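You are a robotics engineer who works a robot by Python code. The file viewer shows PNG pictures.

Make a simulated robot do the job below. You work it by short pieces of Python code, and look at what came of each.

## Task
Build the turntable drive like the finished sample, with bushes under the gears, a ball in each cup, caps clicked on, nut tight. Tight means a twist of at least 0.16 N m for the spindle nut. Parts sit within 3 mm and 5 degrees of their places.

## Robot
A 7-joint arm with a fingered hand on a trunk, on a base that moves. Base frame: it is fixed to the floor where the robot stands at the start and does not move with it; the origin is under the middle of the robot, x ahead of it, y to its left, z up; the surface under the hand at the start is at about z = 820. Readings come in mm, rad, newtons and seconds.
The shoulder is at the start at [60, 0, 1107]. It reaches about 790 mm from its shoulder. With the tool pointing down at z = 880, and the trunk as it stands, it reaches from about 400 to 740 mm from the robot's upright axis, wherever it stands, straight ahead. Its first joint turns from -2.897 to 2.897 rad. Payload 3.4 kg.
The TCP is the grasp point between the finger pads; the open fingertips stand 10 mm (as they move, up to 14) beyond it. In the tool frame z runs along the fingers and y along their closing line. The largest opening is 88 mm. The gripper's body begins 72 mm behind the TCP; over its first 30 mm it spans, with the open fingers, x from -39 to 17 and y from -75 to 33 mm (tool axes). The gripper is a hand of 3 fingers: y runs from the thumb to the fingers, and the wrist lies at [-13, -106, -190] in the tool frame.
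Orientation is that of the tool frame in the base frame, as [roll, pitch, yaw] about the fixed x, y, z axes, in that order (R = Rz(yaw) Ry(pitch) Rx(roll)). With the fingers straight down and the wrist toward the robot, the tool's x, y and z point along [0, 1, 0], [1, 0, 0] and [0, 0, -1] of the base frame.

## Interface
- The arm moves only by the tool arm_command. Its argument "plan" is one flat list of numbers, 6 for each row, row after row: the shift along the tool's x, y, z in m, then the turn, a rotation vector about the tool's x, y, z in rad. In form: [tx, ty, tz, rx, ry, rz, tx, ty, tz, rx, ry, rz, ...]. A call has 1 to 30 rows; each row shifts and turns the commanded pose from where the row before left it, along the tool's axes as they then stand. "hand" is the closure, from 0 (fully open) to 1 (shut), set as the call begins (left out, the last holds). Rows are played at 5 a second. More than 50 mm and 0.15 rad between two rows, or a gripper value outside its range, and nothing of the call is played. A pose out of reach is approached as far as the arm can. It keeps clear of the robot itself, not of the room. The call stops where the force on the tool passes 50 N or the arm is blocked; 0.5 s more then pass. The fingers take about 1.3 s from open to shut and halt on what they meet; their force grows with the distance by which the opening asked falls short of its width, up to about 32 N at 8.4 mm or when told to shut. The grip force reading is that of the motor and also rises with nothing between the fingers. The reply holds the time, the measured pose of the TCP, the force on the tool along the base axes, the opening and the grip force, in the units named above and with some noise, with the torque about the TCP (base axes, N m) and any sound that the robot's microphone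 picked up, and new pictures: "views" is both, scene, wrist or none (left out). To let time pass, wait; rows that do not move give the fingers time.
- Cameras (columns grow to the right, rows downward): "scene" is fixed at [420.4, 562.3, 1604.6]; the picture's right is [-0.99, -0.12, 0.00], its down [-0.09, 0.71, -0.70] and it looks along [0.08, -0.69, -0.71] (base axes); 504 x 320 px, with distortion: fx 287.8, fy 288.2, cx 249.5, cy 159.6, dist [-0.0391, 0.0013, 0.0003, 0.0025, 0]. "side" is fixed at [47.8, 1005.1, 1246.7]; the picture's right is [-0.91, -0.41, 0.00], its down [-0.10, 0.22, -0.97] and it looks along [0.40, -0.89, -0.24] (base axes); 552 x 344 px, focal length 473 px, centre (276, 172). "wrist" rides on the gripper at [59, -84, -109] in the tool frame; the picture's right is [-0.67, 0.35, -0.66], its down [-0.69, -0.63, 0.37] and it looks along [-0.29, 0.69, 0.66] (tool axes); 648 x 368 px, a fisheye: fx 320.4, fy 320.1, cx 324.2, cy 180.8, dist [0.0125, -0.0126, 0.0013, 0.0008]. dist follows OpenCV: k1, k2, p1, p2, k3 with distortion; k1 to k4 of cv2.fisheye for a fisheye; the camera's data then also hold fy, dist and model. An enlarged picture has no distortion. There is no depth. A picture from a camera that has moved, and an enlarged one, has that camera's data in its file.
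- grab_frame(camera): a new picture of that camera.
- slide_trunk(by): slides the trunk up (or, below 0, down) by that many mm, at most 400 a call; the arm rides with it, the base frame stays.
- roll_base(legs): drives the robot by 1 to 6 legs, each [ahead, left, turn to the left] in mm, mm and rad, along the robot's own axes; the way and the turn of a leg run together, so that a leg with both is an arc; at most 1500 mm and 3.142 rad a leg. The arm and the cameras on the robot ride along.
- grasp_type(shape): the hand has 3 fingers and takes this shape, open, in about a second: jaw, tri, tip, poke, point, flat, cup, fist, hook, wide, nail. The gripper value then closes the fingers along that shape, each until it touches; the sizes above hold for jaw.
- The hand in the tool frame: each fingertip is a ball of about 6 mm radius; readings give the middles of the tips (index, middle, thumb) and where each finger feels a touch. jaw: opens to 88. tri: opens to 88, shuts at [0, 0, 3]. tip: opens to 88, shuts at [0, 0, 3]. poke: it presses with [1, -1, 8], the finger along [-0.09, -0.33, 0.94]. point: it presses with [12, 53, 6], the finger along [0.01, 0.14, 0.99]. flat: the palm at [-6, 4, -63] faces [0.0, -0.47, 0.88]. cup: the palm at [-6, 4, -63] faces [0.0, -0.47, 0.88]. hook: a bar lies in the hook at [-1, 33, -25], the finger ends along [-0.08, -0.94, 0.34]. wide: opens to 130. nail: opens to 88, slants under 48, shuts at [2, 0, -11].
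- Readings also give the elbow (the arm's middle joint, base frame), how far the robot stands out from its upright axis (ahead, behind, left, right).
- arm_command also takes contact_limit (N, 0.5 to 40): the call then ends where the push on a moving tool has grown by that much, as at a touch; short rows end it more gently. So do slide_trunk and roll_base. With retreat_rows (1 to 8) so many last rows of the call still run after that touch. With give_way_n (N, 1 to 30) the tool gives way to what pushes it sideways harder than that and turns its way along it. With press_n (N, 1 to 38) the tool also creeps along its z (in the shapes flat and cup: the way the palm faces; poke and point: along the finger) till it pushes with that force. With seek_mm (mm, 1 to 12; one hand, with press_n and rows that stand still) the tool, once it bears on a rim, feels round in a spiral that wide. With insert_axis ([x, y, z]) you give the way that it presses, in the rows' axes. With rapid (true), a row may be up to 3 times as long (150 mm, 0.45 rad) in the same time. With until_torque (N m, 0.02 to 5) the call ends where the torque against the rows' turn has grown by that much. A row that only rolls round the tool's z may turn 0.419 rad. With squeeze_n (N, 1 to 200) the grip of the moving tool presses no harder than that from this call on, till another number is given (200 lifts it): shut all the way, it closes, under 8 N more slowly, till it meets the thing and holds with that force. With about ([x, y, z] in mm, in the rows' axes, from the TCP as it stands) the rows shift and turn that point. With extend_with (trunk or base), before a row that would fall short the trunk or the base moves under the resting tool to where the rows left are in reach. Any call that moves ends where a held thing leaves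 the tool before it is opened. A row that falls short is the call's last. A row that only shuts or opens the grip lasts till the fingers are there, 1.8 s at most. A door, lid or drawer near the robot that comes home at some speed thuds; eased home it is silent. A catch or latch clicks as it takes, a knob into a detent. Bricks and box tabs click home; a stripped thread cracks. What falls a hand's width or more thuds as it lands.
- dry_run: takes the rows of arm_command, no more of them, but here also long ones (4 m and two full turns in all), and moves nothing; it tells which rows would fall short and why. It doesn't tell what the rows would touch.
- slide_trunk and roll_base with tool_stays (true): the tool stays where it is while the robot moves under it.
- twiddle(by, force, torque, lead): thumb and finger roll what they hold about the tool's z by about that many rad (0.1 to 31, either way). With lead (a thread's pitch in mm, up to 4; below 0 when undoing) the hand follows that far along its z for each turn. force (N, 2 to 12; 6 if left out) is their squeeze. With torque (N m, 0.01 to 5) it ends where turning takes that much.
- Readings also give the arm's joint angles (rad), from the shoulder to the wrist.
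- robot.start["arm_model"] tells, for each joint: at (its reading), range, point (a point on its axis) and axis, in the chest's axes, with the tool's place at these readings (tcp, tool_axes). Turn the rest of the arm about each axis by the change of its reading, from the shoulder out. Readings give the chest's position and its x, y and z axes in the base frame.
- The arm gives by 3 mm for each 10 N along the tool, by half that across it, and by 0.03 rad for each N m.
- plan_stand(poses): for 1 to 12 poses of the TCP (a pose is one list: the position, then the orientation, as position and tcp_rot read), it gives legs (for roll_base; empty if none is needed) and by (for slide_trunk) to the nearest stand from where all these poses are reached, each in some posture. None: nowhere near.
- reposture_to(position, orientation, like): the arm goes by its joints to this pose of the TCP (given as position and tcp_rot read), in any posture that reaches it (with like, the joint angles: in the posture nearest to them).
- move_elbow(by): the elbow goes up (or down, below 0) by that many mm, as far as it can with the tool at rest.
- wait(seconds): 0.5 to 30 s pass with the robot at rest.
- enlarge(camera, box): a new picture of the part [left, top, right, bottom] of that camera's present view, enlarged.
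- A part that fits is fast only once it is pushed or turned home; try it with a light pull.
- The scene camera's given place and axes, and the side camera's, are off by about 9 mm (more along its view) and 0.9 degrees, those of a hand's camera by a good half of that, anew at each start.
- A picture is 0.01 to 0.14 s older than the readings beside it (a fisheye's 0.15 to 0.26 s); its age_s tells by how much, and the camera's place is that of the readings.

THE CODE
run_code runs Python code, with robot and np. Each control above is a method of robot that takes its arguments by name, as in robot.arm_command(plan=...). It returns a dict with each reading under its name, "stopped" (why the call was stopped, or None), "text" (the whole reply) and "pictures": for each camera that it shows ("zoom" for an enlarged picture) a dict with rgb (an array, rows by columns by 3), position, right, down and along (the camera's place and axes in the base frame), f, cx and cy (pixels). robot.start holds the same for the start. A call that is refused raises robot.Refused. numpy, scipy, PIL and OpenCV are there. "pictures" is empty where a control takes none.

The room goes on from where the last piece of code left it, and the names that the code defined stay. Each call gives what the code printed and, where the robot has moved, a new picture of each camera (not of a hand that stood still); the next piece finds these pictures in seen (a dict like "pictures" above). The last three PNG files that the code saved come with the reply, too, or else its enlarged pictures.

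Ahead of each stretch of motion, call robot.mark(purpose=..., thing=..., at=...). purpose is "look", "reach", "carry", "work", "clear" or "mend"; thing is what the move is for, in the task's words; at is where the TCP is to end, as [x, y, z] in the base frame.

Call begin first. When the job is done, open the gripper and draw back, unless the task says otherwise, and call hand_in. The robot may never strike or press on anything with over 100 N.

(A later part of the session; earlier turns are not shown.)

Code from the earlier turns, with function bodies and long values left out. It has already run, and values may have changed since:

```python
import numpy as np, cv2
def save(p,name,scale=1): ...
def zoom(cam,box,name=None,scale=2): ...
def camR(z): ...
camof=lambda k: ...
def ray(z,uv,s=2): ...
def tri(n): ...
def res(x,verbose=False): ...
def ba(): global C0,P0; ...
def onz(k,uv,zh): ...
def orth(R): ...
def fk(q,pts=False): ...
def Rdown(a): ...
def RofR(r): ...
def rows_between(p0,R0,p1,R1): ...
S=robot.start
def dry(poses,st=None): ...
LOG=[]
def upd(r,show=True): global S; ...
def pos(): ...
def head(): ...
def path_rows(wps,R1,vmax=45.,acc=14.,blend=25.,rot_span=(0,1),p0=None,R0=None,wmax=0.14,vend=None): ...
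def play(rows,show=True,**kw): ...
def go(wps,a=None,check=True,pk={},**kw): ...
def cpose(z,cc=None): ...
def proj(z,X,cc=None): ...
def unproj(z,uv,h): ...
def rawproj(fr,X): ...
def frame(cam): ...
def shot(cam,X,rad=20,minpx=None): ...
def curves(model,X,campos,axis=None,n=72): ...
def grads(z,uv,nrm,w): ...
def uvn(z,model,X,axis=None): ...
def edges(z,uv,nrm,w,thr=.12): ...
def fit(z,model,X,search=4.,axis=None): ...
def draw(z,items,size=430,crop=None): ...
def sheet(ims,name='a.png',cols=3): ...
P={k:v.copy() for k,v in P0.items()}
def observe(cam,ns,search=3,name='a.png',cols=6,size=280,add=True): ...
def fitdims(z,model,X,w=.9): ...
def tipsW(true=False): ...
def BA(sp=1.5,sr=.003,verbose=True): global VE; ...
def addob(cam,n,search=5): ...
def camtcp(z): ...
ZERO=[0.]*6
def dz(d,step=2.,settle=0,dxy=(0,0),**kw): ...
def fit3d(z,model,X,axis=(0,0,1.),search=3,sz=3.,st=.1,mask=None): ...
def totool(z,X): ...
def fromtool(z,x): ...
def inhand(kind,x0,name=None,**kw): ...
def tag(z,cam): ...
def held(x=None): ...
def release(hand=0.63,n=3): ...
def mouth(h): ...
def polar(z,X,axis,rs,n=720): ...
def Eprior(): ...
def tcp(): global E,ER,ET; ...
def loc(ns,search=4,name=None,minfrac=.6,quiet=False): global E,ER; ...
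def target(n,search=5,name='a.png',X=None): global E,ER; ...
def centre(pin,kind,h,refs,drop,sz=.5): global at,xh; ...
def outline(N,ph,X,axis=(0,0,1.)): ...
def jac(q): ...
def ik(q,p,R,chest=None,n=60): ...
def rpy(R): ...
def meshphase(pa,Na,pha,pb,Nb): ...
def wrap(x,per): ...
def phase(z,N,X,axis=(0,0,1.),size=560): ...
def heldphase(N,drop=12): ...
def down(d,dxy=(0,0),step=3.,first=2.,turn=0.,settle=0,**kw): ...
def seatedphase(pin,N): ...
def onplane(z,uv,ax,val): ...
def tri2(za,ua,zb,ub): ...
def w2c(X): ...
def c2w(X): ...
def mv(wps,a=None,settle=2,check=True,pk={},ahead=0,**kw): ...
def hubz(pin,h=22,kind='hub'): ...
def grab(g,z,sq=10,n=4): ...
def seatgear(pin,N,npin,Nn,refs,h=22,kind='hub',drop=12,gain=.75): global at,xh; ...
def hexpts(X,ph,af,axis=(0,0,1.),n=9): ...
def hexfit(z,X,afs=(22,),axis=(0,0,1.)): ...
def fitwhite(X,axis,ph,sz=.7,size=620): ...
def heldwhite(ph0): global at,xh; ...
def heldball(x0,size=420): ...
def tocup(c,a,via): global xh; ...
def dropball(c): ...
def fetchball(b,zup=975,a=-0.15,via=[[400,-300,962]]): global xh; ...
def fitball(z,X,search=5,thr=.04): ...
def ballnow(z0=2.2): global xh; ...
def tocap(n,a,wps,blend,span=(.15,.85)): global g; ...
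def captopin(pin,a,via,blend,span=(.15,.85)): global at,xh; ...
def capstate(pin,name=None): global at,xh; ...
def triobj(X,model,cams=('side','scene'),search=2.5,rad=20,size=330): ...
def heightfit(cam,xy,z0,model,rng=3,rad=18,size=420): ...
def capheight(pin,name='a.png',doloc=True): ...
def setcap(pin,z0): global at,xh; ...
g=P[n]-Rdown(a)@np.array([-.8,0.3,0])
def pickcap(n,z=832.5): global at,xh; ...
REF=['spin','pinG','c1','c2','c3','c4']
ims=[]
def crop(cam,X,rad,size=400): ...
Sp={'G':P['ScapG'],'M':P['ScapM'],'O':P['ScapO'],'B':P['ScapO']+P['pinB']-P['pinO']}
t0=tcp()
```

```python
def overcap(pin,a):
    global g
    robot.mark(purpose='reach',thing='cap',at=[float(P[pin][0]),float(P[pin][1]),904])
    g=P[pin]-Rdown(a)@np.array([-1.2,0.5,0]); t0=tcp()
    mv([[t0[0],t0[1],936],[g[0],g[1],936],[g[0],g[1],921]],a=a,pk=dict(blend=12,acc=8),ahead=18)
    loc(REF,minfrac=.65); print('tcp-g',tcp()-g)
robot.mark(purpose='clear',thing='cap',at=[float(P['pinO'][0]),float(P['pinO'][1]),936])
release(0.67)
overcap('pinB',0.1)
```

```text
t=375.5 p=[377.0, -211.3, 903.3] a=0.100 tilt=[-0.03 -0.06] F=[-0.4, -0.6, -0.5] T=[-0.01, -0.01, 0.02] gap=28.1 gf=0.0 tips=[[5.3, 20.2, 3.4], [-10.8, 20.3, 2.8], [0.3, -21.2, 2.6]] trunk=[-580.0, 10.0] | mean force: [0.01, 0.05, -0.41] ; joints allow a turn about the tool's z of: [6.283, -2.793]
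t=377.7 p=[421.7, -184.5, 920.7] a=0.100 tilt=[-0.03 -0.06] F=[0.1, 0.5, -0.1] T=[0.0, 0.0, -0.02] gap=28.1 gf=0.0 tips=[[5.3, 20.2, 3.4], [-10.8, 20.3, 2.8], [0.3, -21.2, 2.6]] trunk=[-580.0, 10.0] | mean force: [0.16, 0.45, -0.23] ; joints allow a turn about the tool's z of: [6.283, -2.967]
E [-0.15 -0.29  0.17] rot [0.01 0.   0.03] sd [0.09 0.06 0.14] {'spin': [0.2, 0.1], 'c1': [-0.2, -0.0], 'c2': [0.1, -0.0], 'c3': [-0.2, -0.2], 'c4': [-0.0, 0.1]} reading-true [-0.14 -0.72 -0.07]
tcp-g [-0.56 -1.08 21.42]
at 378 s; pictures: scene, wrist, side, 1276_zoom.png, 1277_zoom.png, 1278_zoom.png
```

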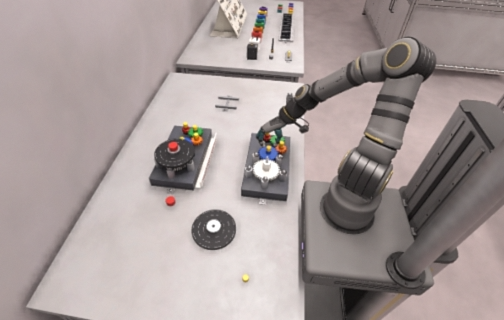

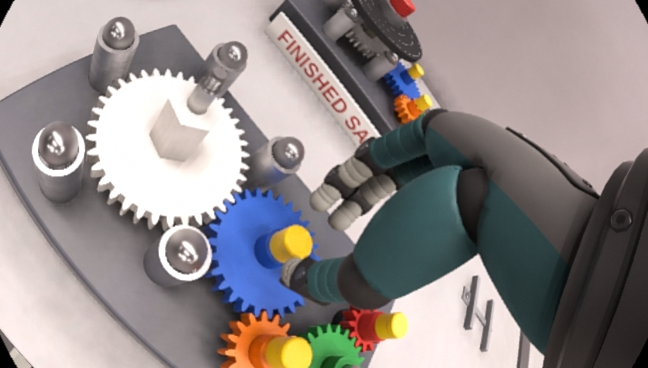

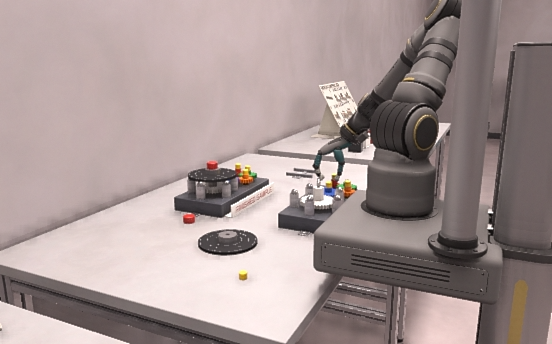

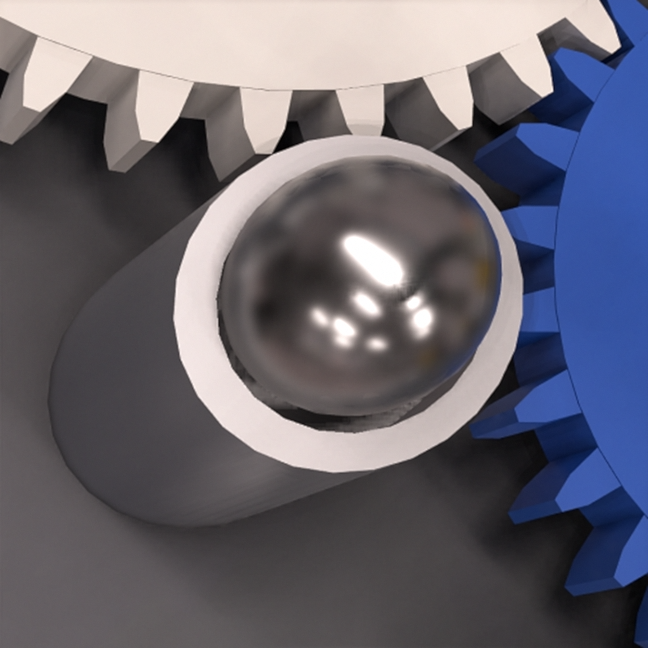

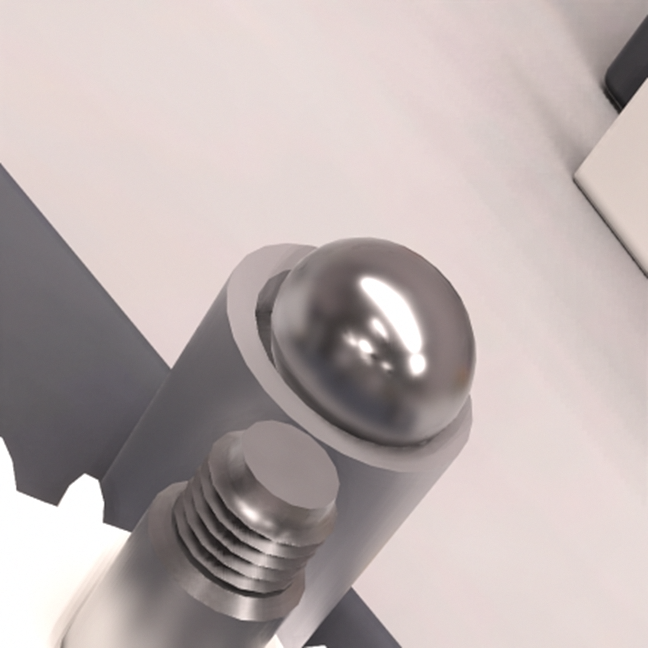

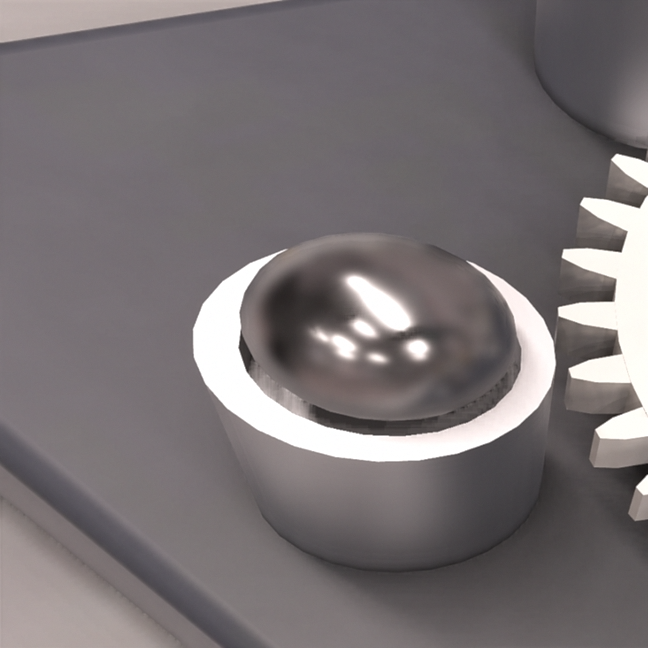

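```python
def pulltest(pin,z=904.5):
    t0=tcp(); d=(g-t0)[:2]*.8
    dz(z-t0[2],step=4.5,dxy=d)
    play([ZERO]*4,hand=1.0,squeeze_n=9)
    robot.mark(purpose='work',thing='cap',at=[float(P[pin][0]),float(P[pin][1]),z+3])
    dz(4,step=1.,contact_limit=4)
    capheight(pin,'c.png')
pulltest('pinB')
```

```text
t=378.9 p=[422.3, -184.1, 905.4] a=0.100 tilt=[-0.14 -0.07] F=[0.1, 1.2, 0.3] T=[-0.02, -0.03, -0.02] gap=28.1 gf=0.0 tips=[[5.3, 20.2, 3.4], [-10.8, 20.3, 2.8], [0.3, -21.2, 2.6]] trunk=[-580.0, 10.0] | joints allow a turn about the tool's z of: [6.283, -2.967]
t=380.5 p=[422.3, -184.0, 905.5] a=0.100 tilt=[-0.14 -0.07] F=[-0.3, 0.2, -0.6] T=[-0.01, 0.03, -0.02] gap=11.1 gf=6.3 tips=[[4.7, 10.5, 3.1], [-9.1, 9.3, 2.5], [-0.2, -13.3, 2.3]] trunk=[-580.0, 10.0] | mean force: [0.01, 0.11, -0.03] ; touch: [[2.2, 7.3, 2.8], [-6.9, 5.9, 2.1], [0.1, -8.8, 1.9]] ; joints allow a turn about the tool's z of: [6.283, -2.967]
t=381.9 p=[423.8, -182.8, 909.0] a=0.100 tilt=[-0.03 -0.06] F=[-1.2, -0.8, 0.2] T=[-0.01, 0.01, -0.03] gap=10.9 gf=6.0 tips=[[4.7, 10.5, 3.1], [-9.0, 10.0, 3.0], [-0.2, -13.3, 2.3]] trunk=[-580.0, 10.0] | touch: [[1.4, 6.9, 3.1], [-7.4, 6.2, 1.8], [0.2, -8.2, 2.6]] ; joints allow a turn about the tool's z of: [6.283, -2.967]
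pinB cap top [np.float64(903.6), np.float64(906.9), np.float64(903.5)]
at 382 s; pictures: scene, wrist, side, c.png
```

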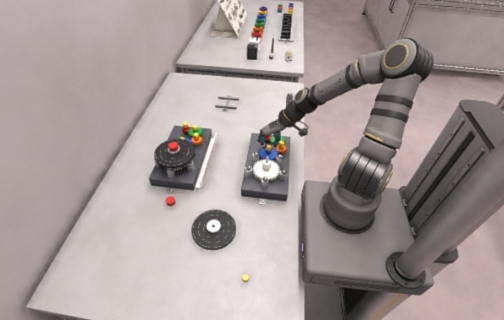

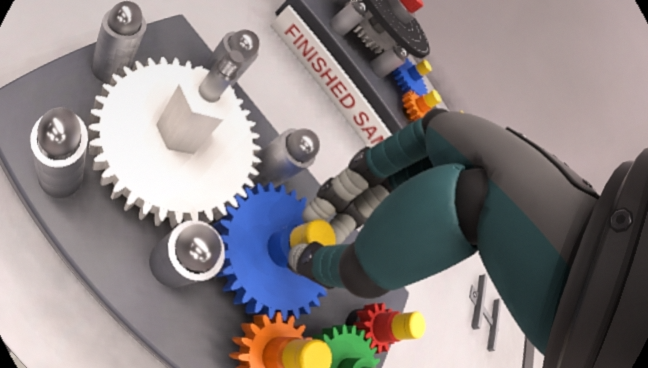

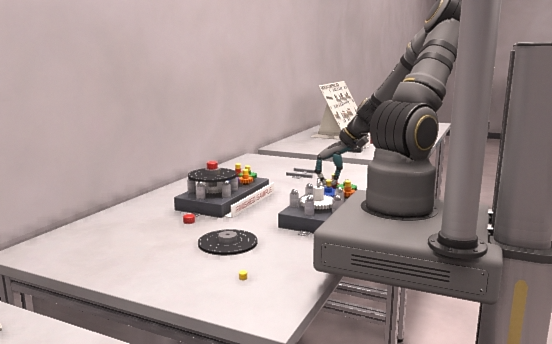

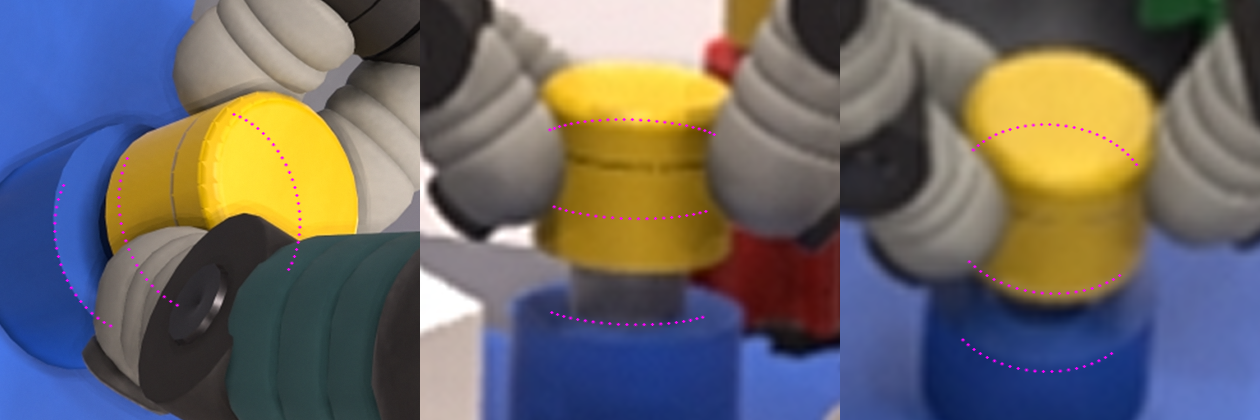

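```python
robot.mark(purpose='mend',thing='cap',at=[float(P['pinB'][0]),float(P['pinB'][1]),916])
dz(7,step=3.5,settle=2,squeeze_n=12,hand=1.0)
loc(REF,minfrac=.65); xh,at,im=inhand('cap',[-1.2,.5,-1.9],sz=.2,name='a.png'); print('mouth - pin',mouth(14.2)-P['pinB'])
```

```text
t=383.1 p=[424.5, -182.6, 916.6] a=0.100 tilt=[-0.14 -0.07] F=[0.2, -0.7, 0.2] T=[0.02, 0.01, -0.01] gap=9.7 gf=10.1 tips=[[4.8, 8.6, 3.6], [-9.2, 10.2, 4.3], [-1.3, -12.4, 2.3]] trunk=[-580.0, 10.0] | mean force: [0.31, -0.19, -0.12] ; touch: [[4.0, 7.6, 2.9], [-7.4, 5.2, 3.1], [-0.6, -8.2, 1.6]] ; joints allow a turn about the tool's z of: [6.283, -2.967]
E [-0.72 -1.32  0.74] rot [-0.   -0.01  0.  ] sd [0.09 0.06 0.14] {'spin': [-0.1, -0.3], 'c1': [-0.0, 0.3], 'c2': [-0.1, 0.3], 'c3': [0.0, -0.2], 'c4': [0.2, 0.1]} reading-true [ 1.54 -0.19  0.42]
in hand [-2.42  0.56 -2.03] tilt(deg, tool x,y) [-0.68 -2.39] frac 0.65 rms 0.022
mouth - pin [ 1.31 -0.71  4.68]
at 383 s; pictures: scene, wrist, side, a.png
```

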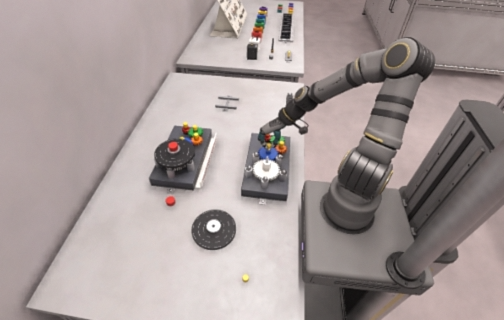

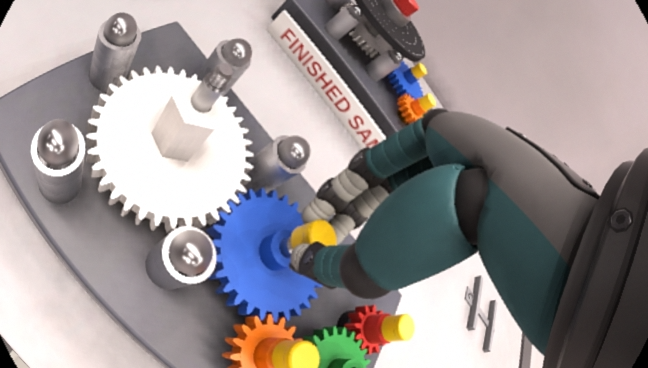

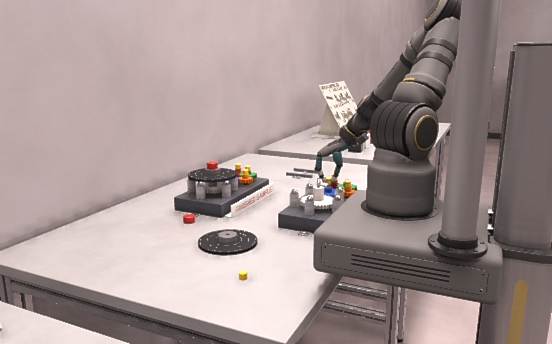

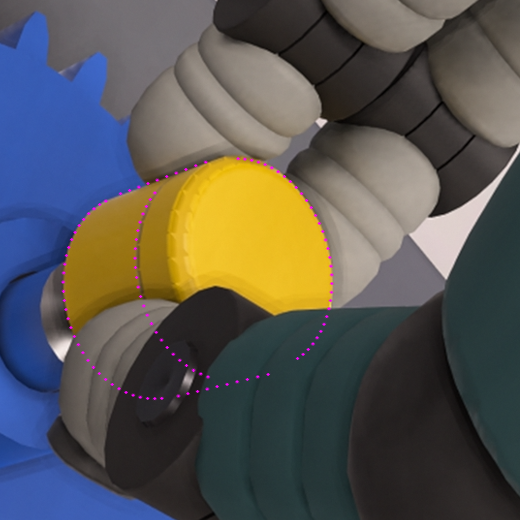

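```python
robot.mark(purpose='work',thing='cap',at=[float(P['pinB'][0]),float(P['pinB'][1]),905])
d=P['pinB']-mouth(10)
down(15.5,d[:2]*.85,first=2,step=1.5,contact_limit=8)
capheight('pinB','c.png')
```

```text
t=385.4 p=[422.5, -181.8, 903.3] a=0.100 tilt=[-0.03 -0.06] F=[1.7, 0.5, 6.3] T=[0.0, -0.01, 0.02] gap=10.3 gf=11.6 tips=[[6.4, 9.1, 2.5], [-9.1, 9.1, 3.7], [-0.1, -12.2, 2.5]] trunk=[-580.0, 10.0] | touch: [[4.5, 5.9, 2.8], [-7.2, 7.1, 2.6], [0.3, -7.8, 1.8]] ; joints allow a turn about the tool's z of: [6.283, -2.967]
pinB cap top [np.float64(906.8), np.float64(907.1), np.float64(907.6)]
at 385 s; pictures: scene, wrist, side, c.png
```

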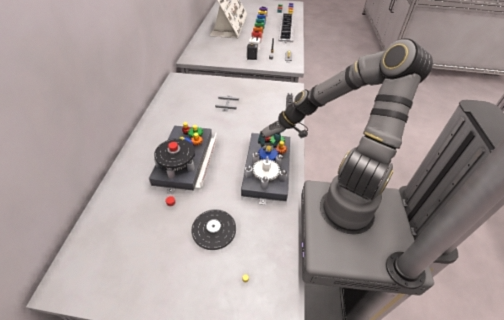

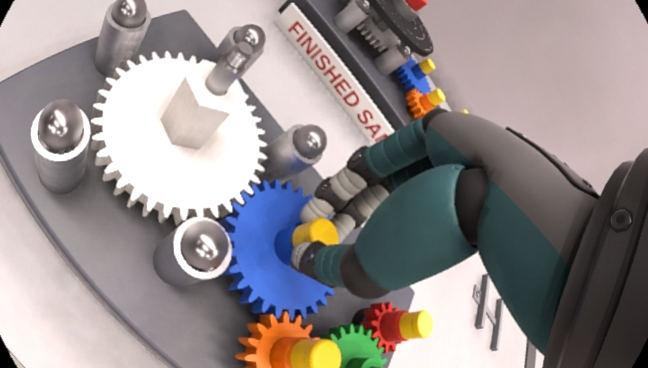

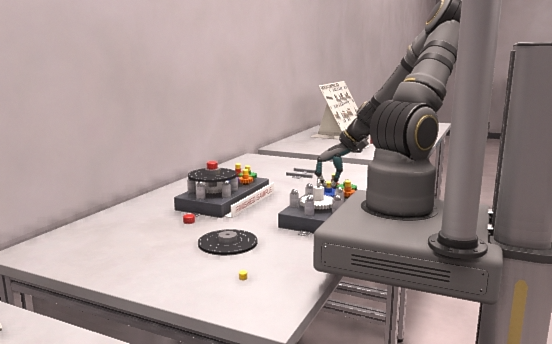

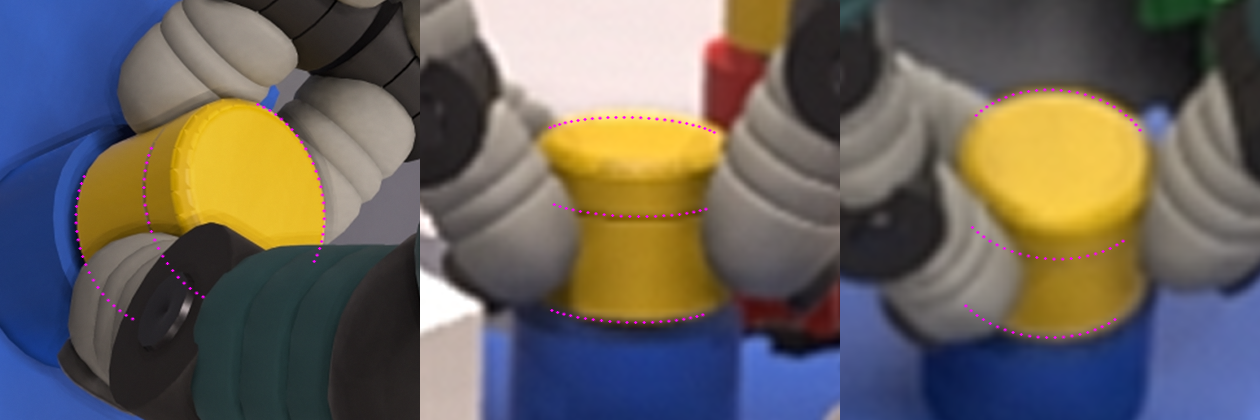

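```python
play([ZERO]*6,press_n=12,squeeze_n=16,hand=1.0)
capheight('pinB','c.png')
```

```text
t=386.8 p=[421.3, -181.9, 901.1] a=0.099 tilt=[ 0.1 -0.1] F=[1.7, 0.6, 11.0] T=[0.01, -0.05, 0.02] gap=10.2 gf=15.6 tips=[[5.1, 9.6, 2.7], [-9.1, 8.4, 2.0], [0.2, -11.0, 0.7]] trunk=[-580.0, 10.0] | mean force: [0.64, 0.22, 8.85] ; touch: [[2.8, 7.6, 2.3], [-8.3, 6.5, 2.7], [-0.2, -7.4, 1.4]] ; joints allow a turn about the tool's z of: [6.283, -2.967] ; heard: snap
pinB cap top [np.float64(906.1), np.float64(906.1), np.float64(906.6)]
at 387 s; pictures: scene, wrist, side, c.png
```

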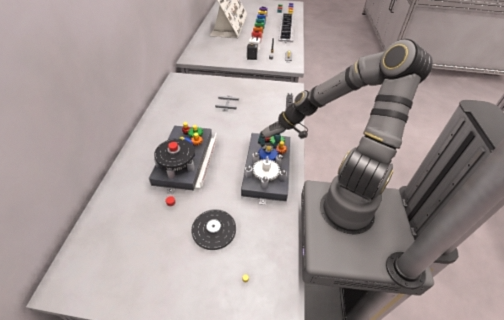

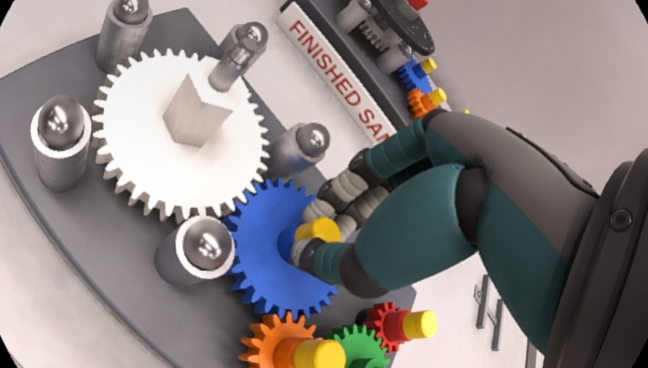

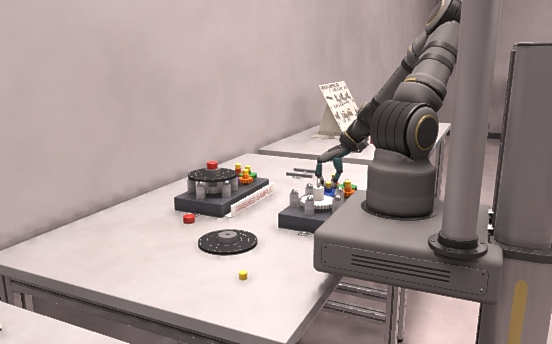

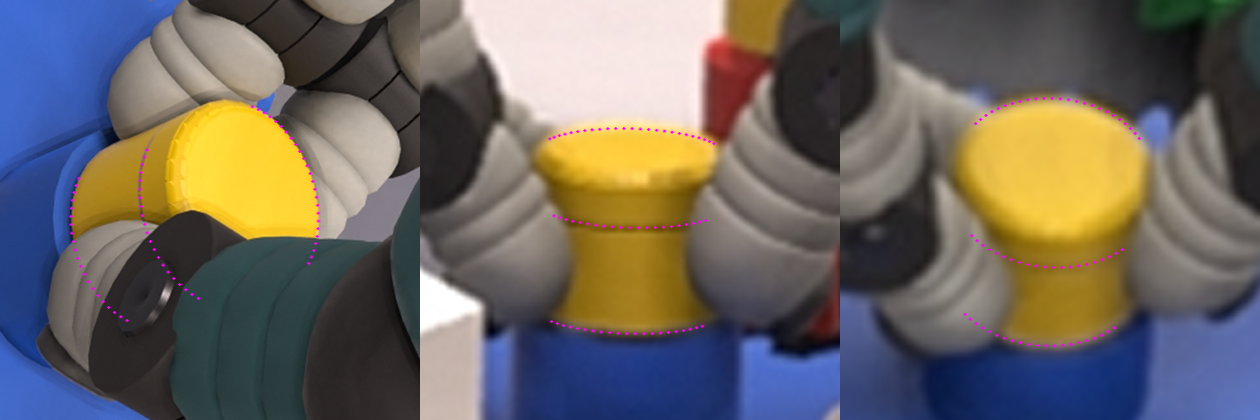

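```python
dz(7,step=1.,contact_limit=14.5)
capheight('pinB','c.png')
```

```text
t=388.5 p=[421.9, -182.8, 901.4] a=0.099 tilt=[0.03 0.  ] F=[-0.2, -0.4, -4.1] T=[0.03, 0.0, 0.01] gap=9.5 gf=16.1 tips=[[5.1, 9.6, 2.7], [-10.6, 8.7, 2.9], [0.9, -11.4, 2.1]] trunk=[-580.0, 10.0] | touch: [[2.4, 6.8, 3.3], [-8.5, 6.6, 2.5], [0.1, -8.3, 1.6]] ; joints allow a turn about the tool's z of: [6.283, -2.967]
pinB cap top [np.float64(906.0), np.float64(906.2), np.float64(906.6)]
at 389 s; pictures: scene, wrist, side, c.png
```

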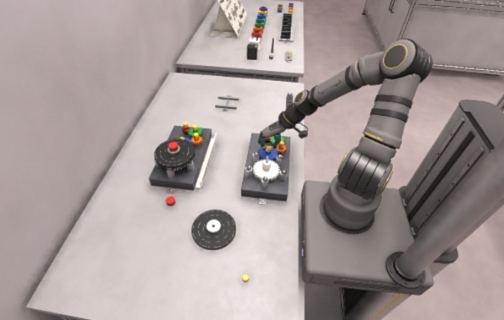

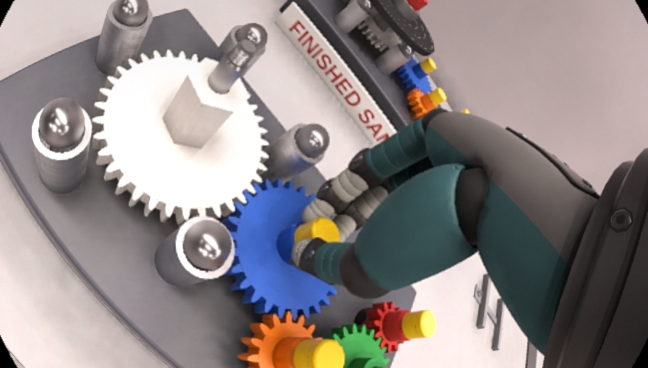

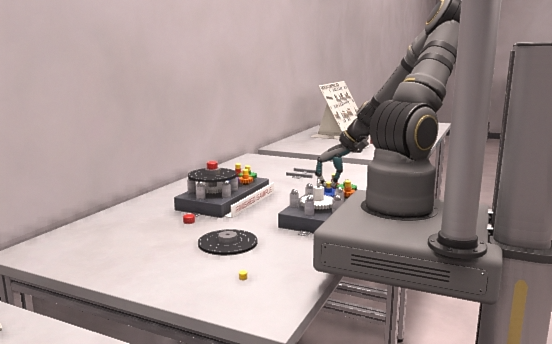

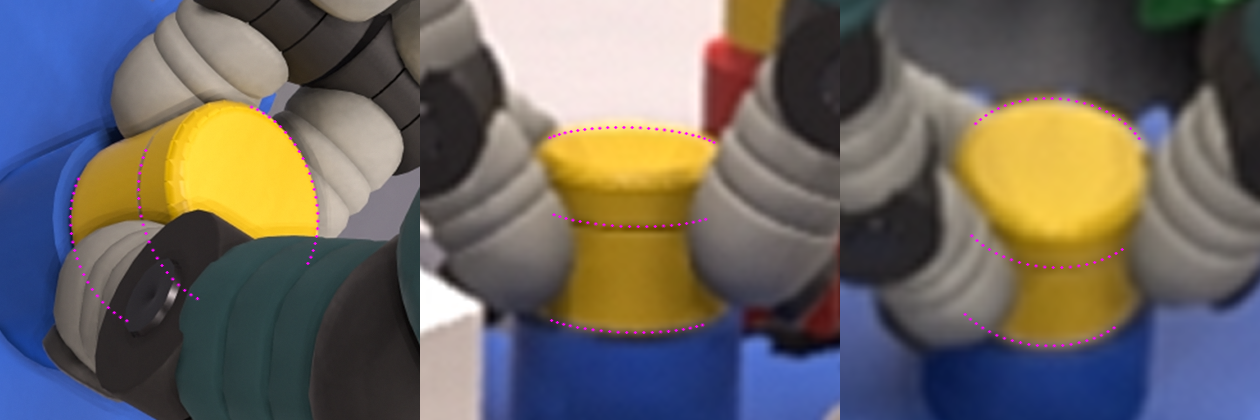

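```python
robot.mark(purpose='clear',thing='cap',at=[float(P['pinB'][0]),float(P['pinB'][1]),936])
release(0.67)
REF=['spin','pinG','c1','c2','c3','c4']
overcap('pinM',0.1)
capheight('pinM','c.png',doloc=False)
```

```text
t=390.1 p=[421.1, -182.4, 905.0] a=0.099 tilt=[-0.04  0.05] F=[-0.2, 0.5, 0.1] T=[0.01, 0.02, 0.0] gap=27.4 gf=0.0 tips=[[5.8, 20.5, 4.3], [-9.8, 21.2, 4.6], [-0.1, -20.6, 3.3]] trunk=[-580.0, 10.0] | mean force: [0.15, 0.2, -1.01] ; joints allow a turn about the tool's z of: [6.283, -2.967]
t=392.2 p=[432.8, -270.1, 920.7] a=0.099 tilt=[-0.05  0.11] F=[0.8, 0.3, 0.1] T=[0.01, -0.03, 0.01] gap=27.4 gf=0.0 tips=[[5.8, 20.5, 4.3], [-9.8, 21.2, 4.6], [-0.1, -20.6, 3.3]] trunk=[-580.0, 10.0] | mean force: [0.42, 0.33, -0.02] ; joints allow a turn about the tool's z of: [1.047, -2.443]
E [-0.69 -2.27  2.15] rot [ 0.01 -0.01  0.  ] sd [0.1  0.08 0.17] {'pinG': [-0.0, -0.0], 'c1': [0.3, -0.1], 'c2': [-0.1, 0.2]} reading-true [-0.31  0.64 -1.34]
tcp-g [ 0.12 -0.75 22.65]
pinM cap top [np.float64(907.0), np.float64(907.3), np.float64(907.5)]
at 392 s; pictures: scene, wrist, side, c.png
```

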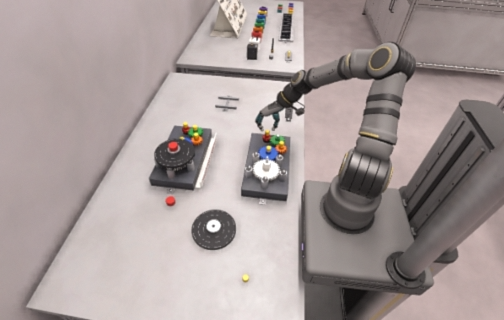

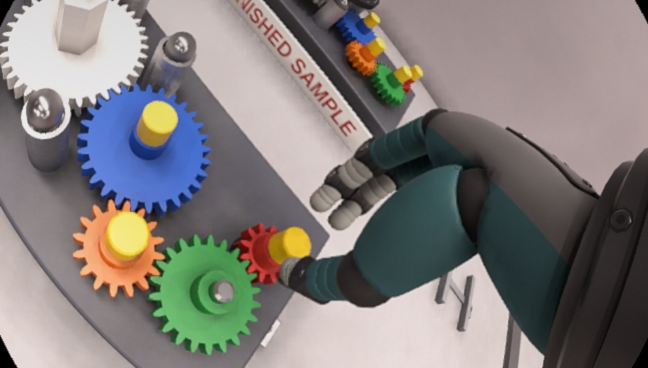

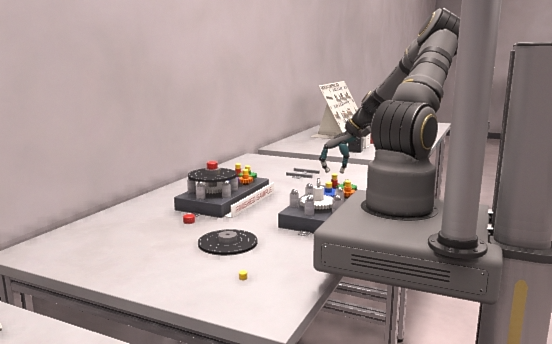

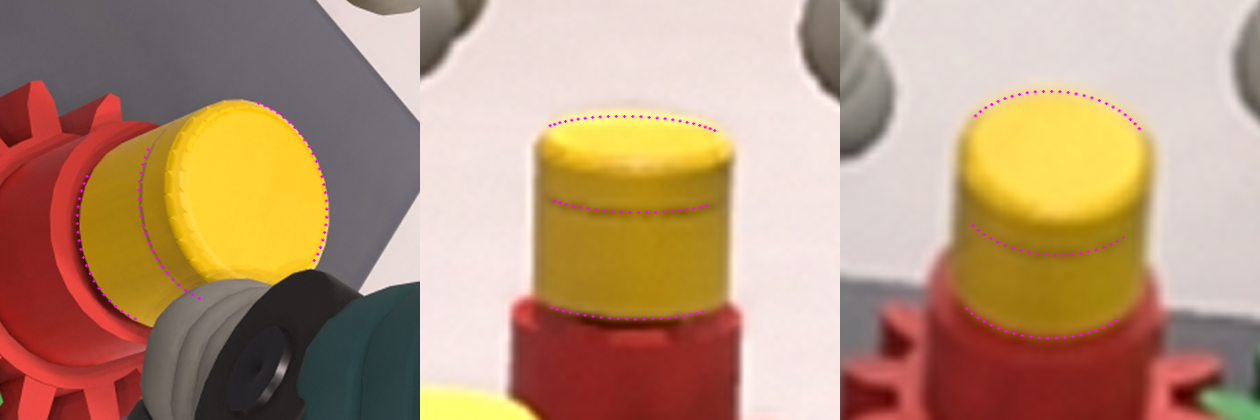

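```python
t0=tcp(); d=(g-t0)[:2]*.8
dz(904.8-t0[2],step=4.5,dxy=d)
play([ZERO]*4,hand=1.0,squeeze_n=14)
robot.mark(purpose='work',thing='cap',at=[float(P['pinM'][0]),float(P['pinM'][1]),903])
play([ZERO]*9,press_n=12)
capheight('pinM','c.png')
```

```text
t=393.5 p=[433.6, -269.7, 903.6] a=0.099 tilt=[-0.04  0.05] F=[0.4, -0.7, 0.2] T=[0.01, 0.0, -0.03] gap=27.4 gf=0.0 tips=[[5.8, 20.5, 4.3], [-9.8, 21.2, 4.6], [-0.1, -20.6, 3.3]] trunk=[-580.0, 10.0] | joints allow a turn about the tool's z of: [6.283, -2.443]
t=395.2 p=[433.8, -269.6, 903.8] a=0.099 tilt=[-0.04  0.05] F=[0.6, 0.8, -0.3] T=[0.0, 0.01, 0.01] gap=7.9 gf=9.7 tips=[[6.3, 9.4, 3.4], [-8.8, 10.0, 3.1], [-0.3, -11.5, 1.6]] trunk=[-580.0, 10.0] | mean force: [0.4, 0.23, 0.19] ; touch: [[4.1, 6.2, 3.4], [-7.2, 7.2, 2.7], [0.2, -7.6, 1.5]] ; joints allow a turn about the tool's z of: [6.283, -2.443]
t=397.2 p=[433.7, -269.7, 900.5] a=0.101 tilt=[ 0.11 -0.22] F=[0.5, 0.8, 13.0] T=[-0.07, -0.02, 0.0] gap=8.1 gf=13.8 tips=[[5.7, 7.6, 2.5], [-9.4, 9.4, 2.9], [1.6, -12.3, 2.5]] trunk=[-580.0, 10.0] | mean force: [0.35, 0.66, 9.61] ; touch: [[3.9, 5.8, 3.3], [-7.0, 5.8, 4.8], [0.4, -8.2, 1.5]] ; joints allow a turn about the tool's z of: [6.283, -2.443]
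pinM cap top [np.float64(906.8), np.float64(906.8), np.float64(907.1)]
at 397 s; pictures: scene, wrist, side, c.png
```

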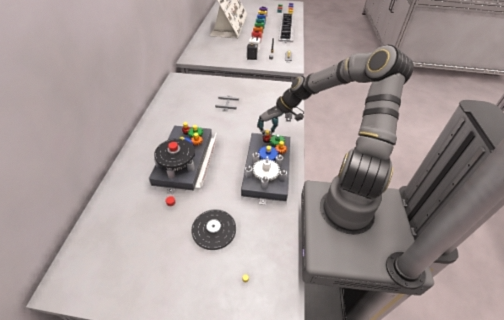

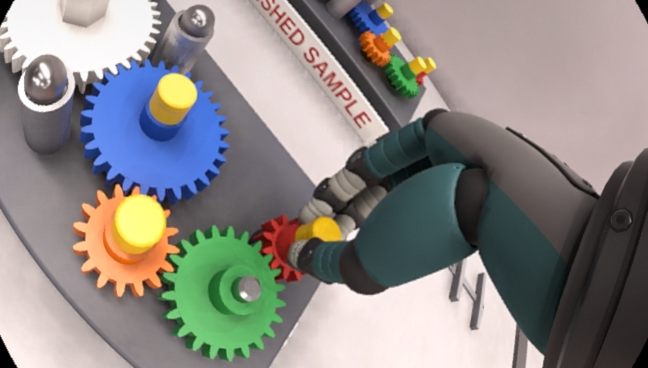

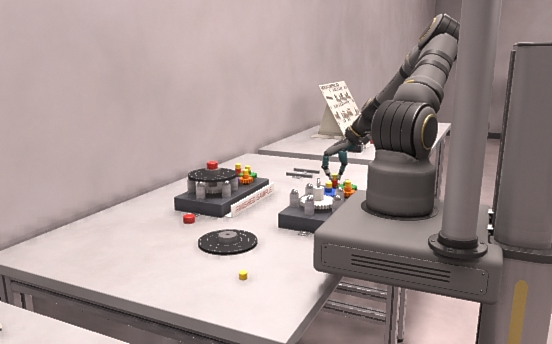

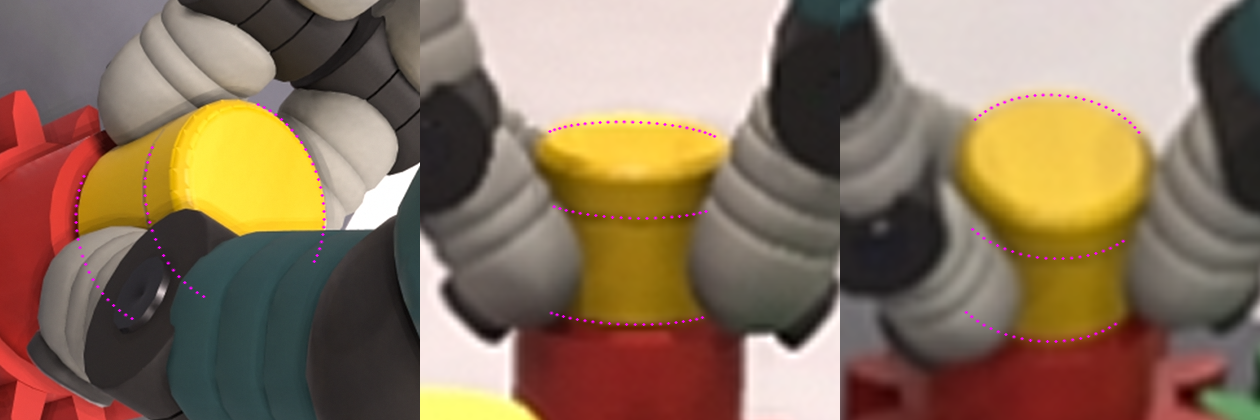

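```python
robot.mark(purpose='mend',thing='cap',at=[float(P['pinM'][0]),float(P['pinM'][1]),915])
dz(17.5,step=1.75,contact_limit=17.5,settle=2)
loc(REF,minfrac=.65); xh,at,im=inhand('cap',[-1.2,.5,-5],sz=.4,name='a.png'); print('mouth - pin',mouth(14.2)-P['pinM'])
ims=[crop(c,np.r_[P['pinM'][:2],902],20) for c in('side','scene')]; sheet(ims,'b.png',2)
```

```text
t=399.8 p=[432.1, -270.4, 912.7] a=0.100 tilt=[0.03 0.06] F=[0.2, 0.4, -0.1] T=[0.0, -0.02, -0.02] gap=8.0 gf=13.8 tips=[[5.0, 8.6, 3.2], [-9.1, 8.9, 3.7], [1.7, -11.5, 1.7]] trunk=[-580.0, 10.0] | mean force: [-0.43, 0.48, 0.19] ; touch: [[2.5, 7.2, 3.3], [-7.0, 7.4, 2.9], [1.5, -7.5, 2.0]] ; joints allow a turn about the tool's z of: [1.047, -2.443]
E [-1.48 -0.85  0.55] rot [ 0.    0.01 -0.01] sd [0.09 0.08 0.16] {'pinG': [0.0, 0.1], 'c1': [-0.0, 0.2], 'c2': [0.0, -0.2]} reading-true [-0.65 -0.32  0.19]
in hand [-2.09  0.96 -4.64] tilt(deg, tool x,y) [0.39 0.65] frac 0.56 rms 0.033
mouth - pin [ 0.15 -1.03  3.55]
at 400 s; pictures: scene, wrist, side, a.png, b.png
```

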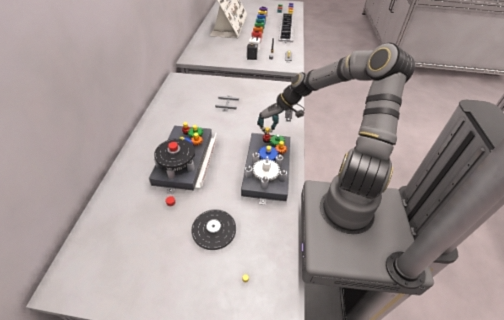

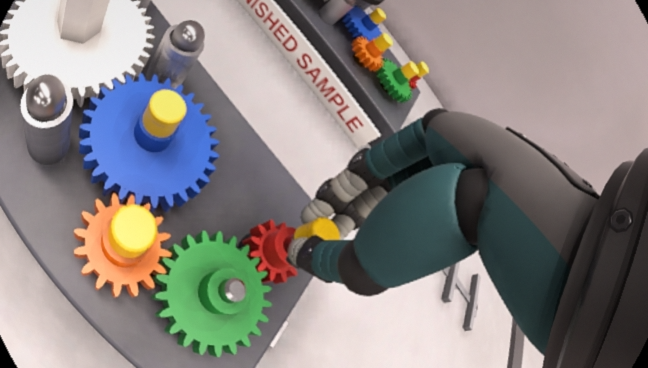

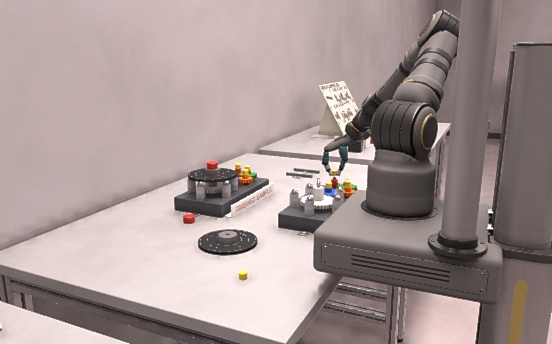

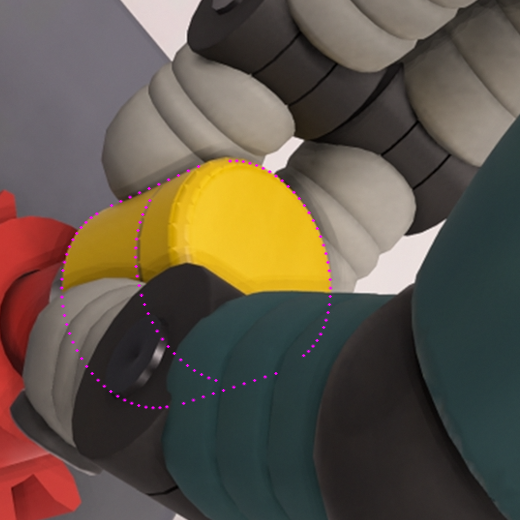

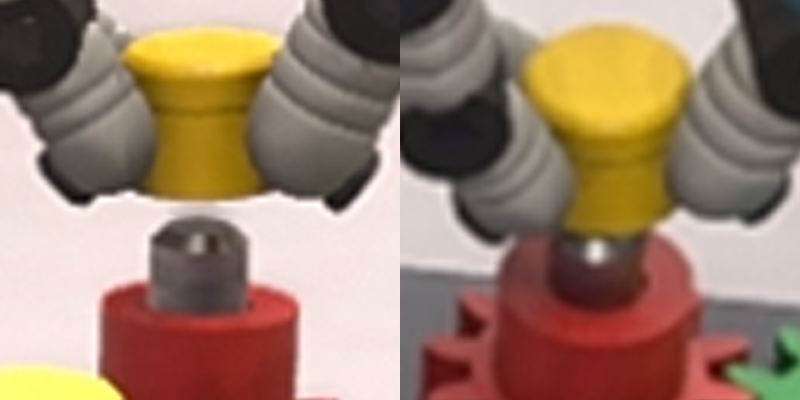

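```python
robot.mark(purpose='work',thing='cap',at=[float(P['pinM'][0]),float(P['pinM'][1]),902])
d=P['pinM']-mouth(10)
down(14,d[:2]*.85,first=2,step=1.5,contact_limit=8)
if 'snap' not in S['text']: play([ZERO]*6,press_n=12,squeeze_n=16,hand=1.0)
capheight('pinM','c.png')
```

```text
t=401.9 p=[432.9, -269.1, 902.1] a=0.098 tilt=[-0.02 -0.12] F=[0.7, 0.9, 6.9] T=[0.01, -0.02, 0.01] gap=8.0 gf=13.9 tips=[[5.0, 8.6, 3.2], [-9.1, 9.3, 3.4], [1.0, -11.3, 1.9]] trunk=[-580.0, 10.0] | touch: [[2.8, 6.1, 3.0], [-6.9, 7.3, 5.0], [1.0, -8.1, 2.0]] ; joints allow a turn about the tool's z of: [6.283, -2.443]
t=403.4 p=[433.1, -268.7, 900.3] a=0.098 tilt=[ 0.11 -0.22] F=[1.8, 1.5, 11.6] T=[-0.03, -0.01, 0.02] gap=8.1 gf=15.9 tips=[[4.3, 7.7, 2.4], [-9.1, 9.3, 3.4], [-0.1, -12.4, 2.0]] trunk=[-580.0, 10.0] | mean force: [1.39, 0.07, 10.23] ; touch: [[2.9, 6.1, 2.7], [-5.9, 7.6, 3.9], [0.7, -9.4, 2.1]] ; joints allow a turn about the tool's z of: [6.283, -2.443]
pinM cap top [np.float64(906.7), np.float64(906.8), np.float64(907.0)]
at 403 s; pictures: scene, wrist, side, c.png
```

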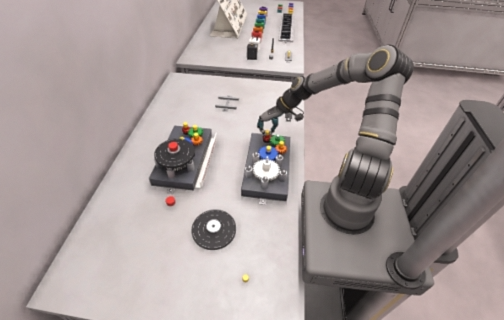

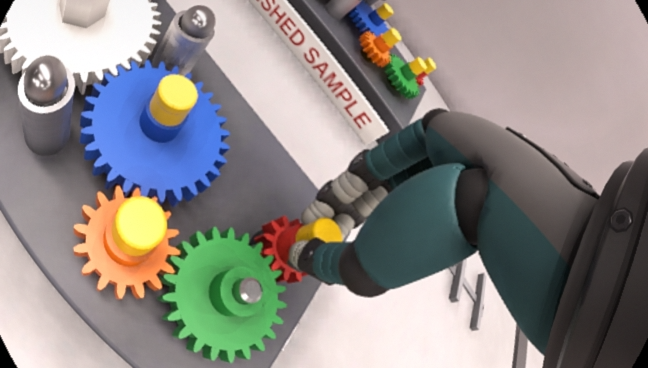

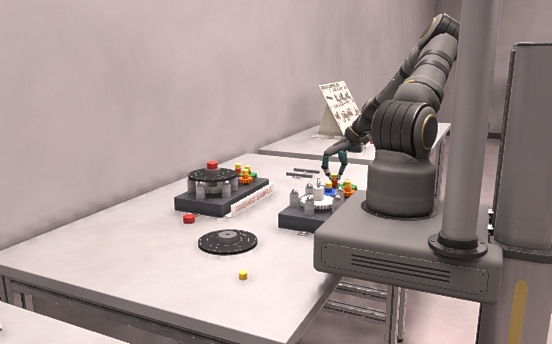

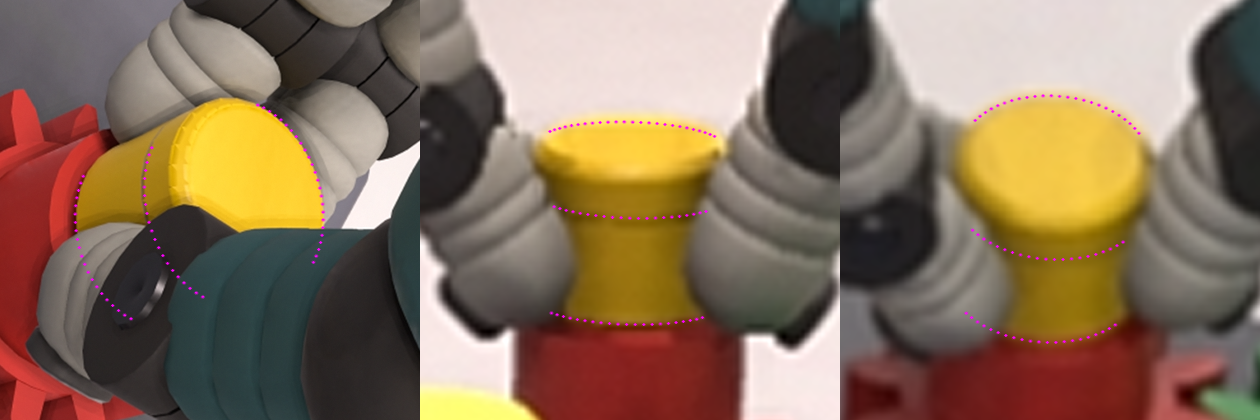

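```python
release(0.72,2)
dz(19,step=6.4)
play([ZERO]*2,hand=1.0,squeeze_n=25)
loc(REF,minfrac=.65)
tips=np.array(S['fingertips']); print('tips world',[np.round(tcp()+RofR(S)@t-P['pinM'],1) for t in tips])
ims=[crop(c,np.r_[P['pinM'][:2],908],22) for c in('side','scene','wrist')]; sheet(ims,'b.png',3)
```

```text
t=406.1 p=[433.3, -269.1, 902.1] a=0.098 tilt=[ 0.23 -0.21] F=[-1.3, 0.2, 0.2] T=[0.0, -0.02, 0.04] gap=23.7 gf=0.0 tips=[[5.0, 17.8, 3.7], [-8.8, 17.7, 4.8], [0.5, -20.0, 1.9]] trunk=[-580.0, 10.0] | mean force: [-0.09, 0.26, 0.51] ; joints allow a turn about the tool's z of: [6.283, -2.443]
t=407.2 p=[433.8, -268.6, 916.4] a=0.098 tilt=[ 0.22 -0.15] F=[0.6, 0.0, 1.0] T=[-0.02, 0.01, 0.03] gap=23.8 gf=0.1 tips=[[5.0, 17.8, 3.7], [-8.8, 17.7, 4.8], [0.5, -20.0, 1.9]] trunk=[-580.0, 10.0] | joints allow a turn about the tool's z of: [1.047, -2.443]
t=408.8 p=[435.1, -268.5, 916.1] a=0.099 tilt=[ 0.16 -0.16] F=[3.2, 1.1, 3.3] T=[-0.02, -0.03, 0.01] gap=0.0 gf=16.5 tips=[[5.2, 1.5, 2.7], [-9.5, 6.2, 2.4], [-1.8, -0.1, -0.6]] trunk=[-580.0, 10.0] | mean force: [0.63, 0.17, 1.26] ; touch: [-, [-5.2, 3.7, 6.7], -] ; joints allow a turn about the tool's z of: [1.047, -2.443]
E [-3.51 -1.45  0.49] rot [ 0.01  0.01 -0.05] sd [0.1  0.08 0.17] {'pinG': [-0.2, 0.1], 'c1': [0.4, 0.3], 'c2': [-0.1, -0.2]} reading-true [ 2.37 -0.32 -0.12]
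tips world [array([ 0.1,  8.3, 14.1]), array([ 6.2, -5.9, 14.5]), array([-0.8,  1.2, 17.4])]
at 409 s; pictures: scene, wrist, side, b.png
```

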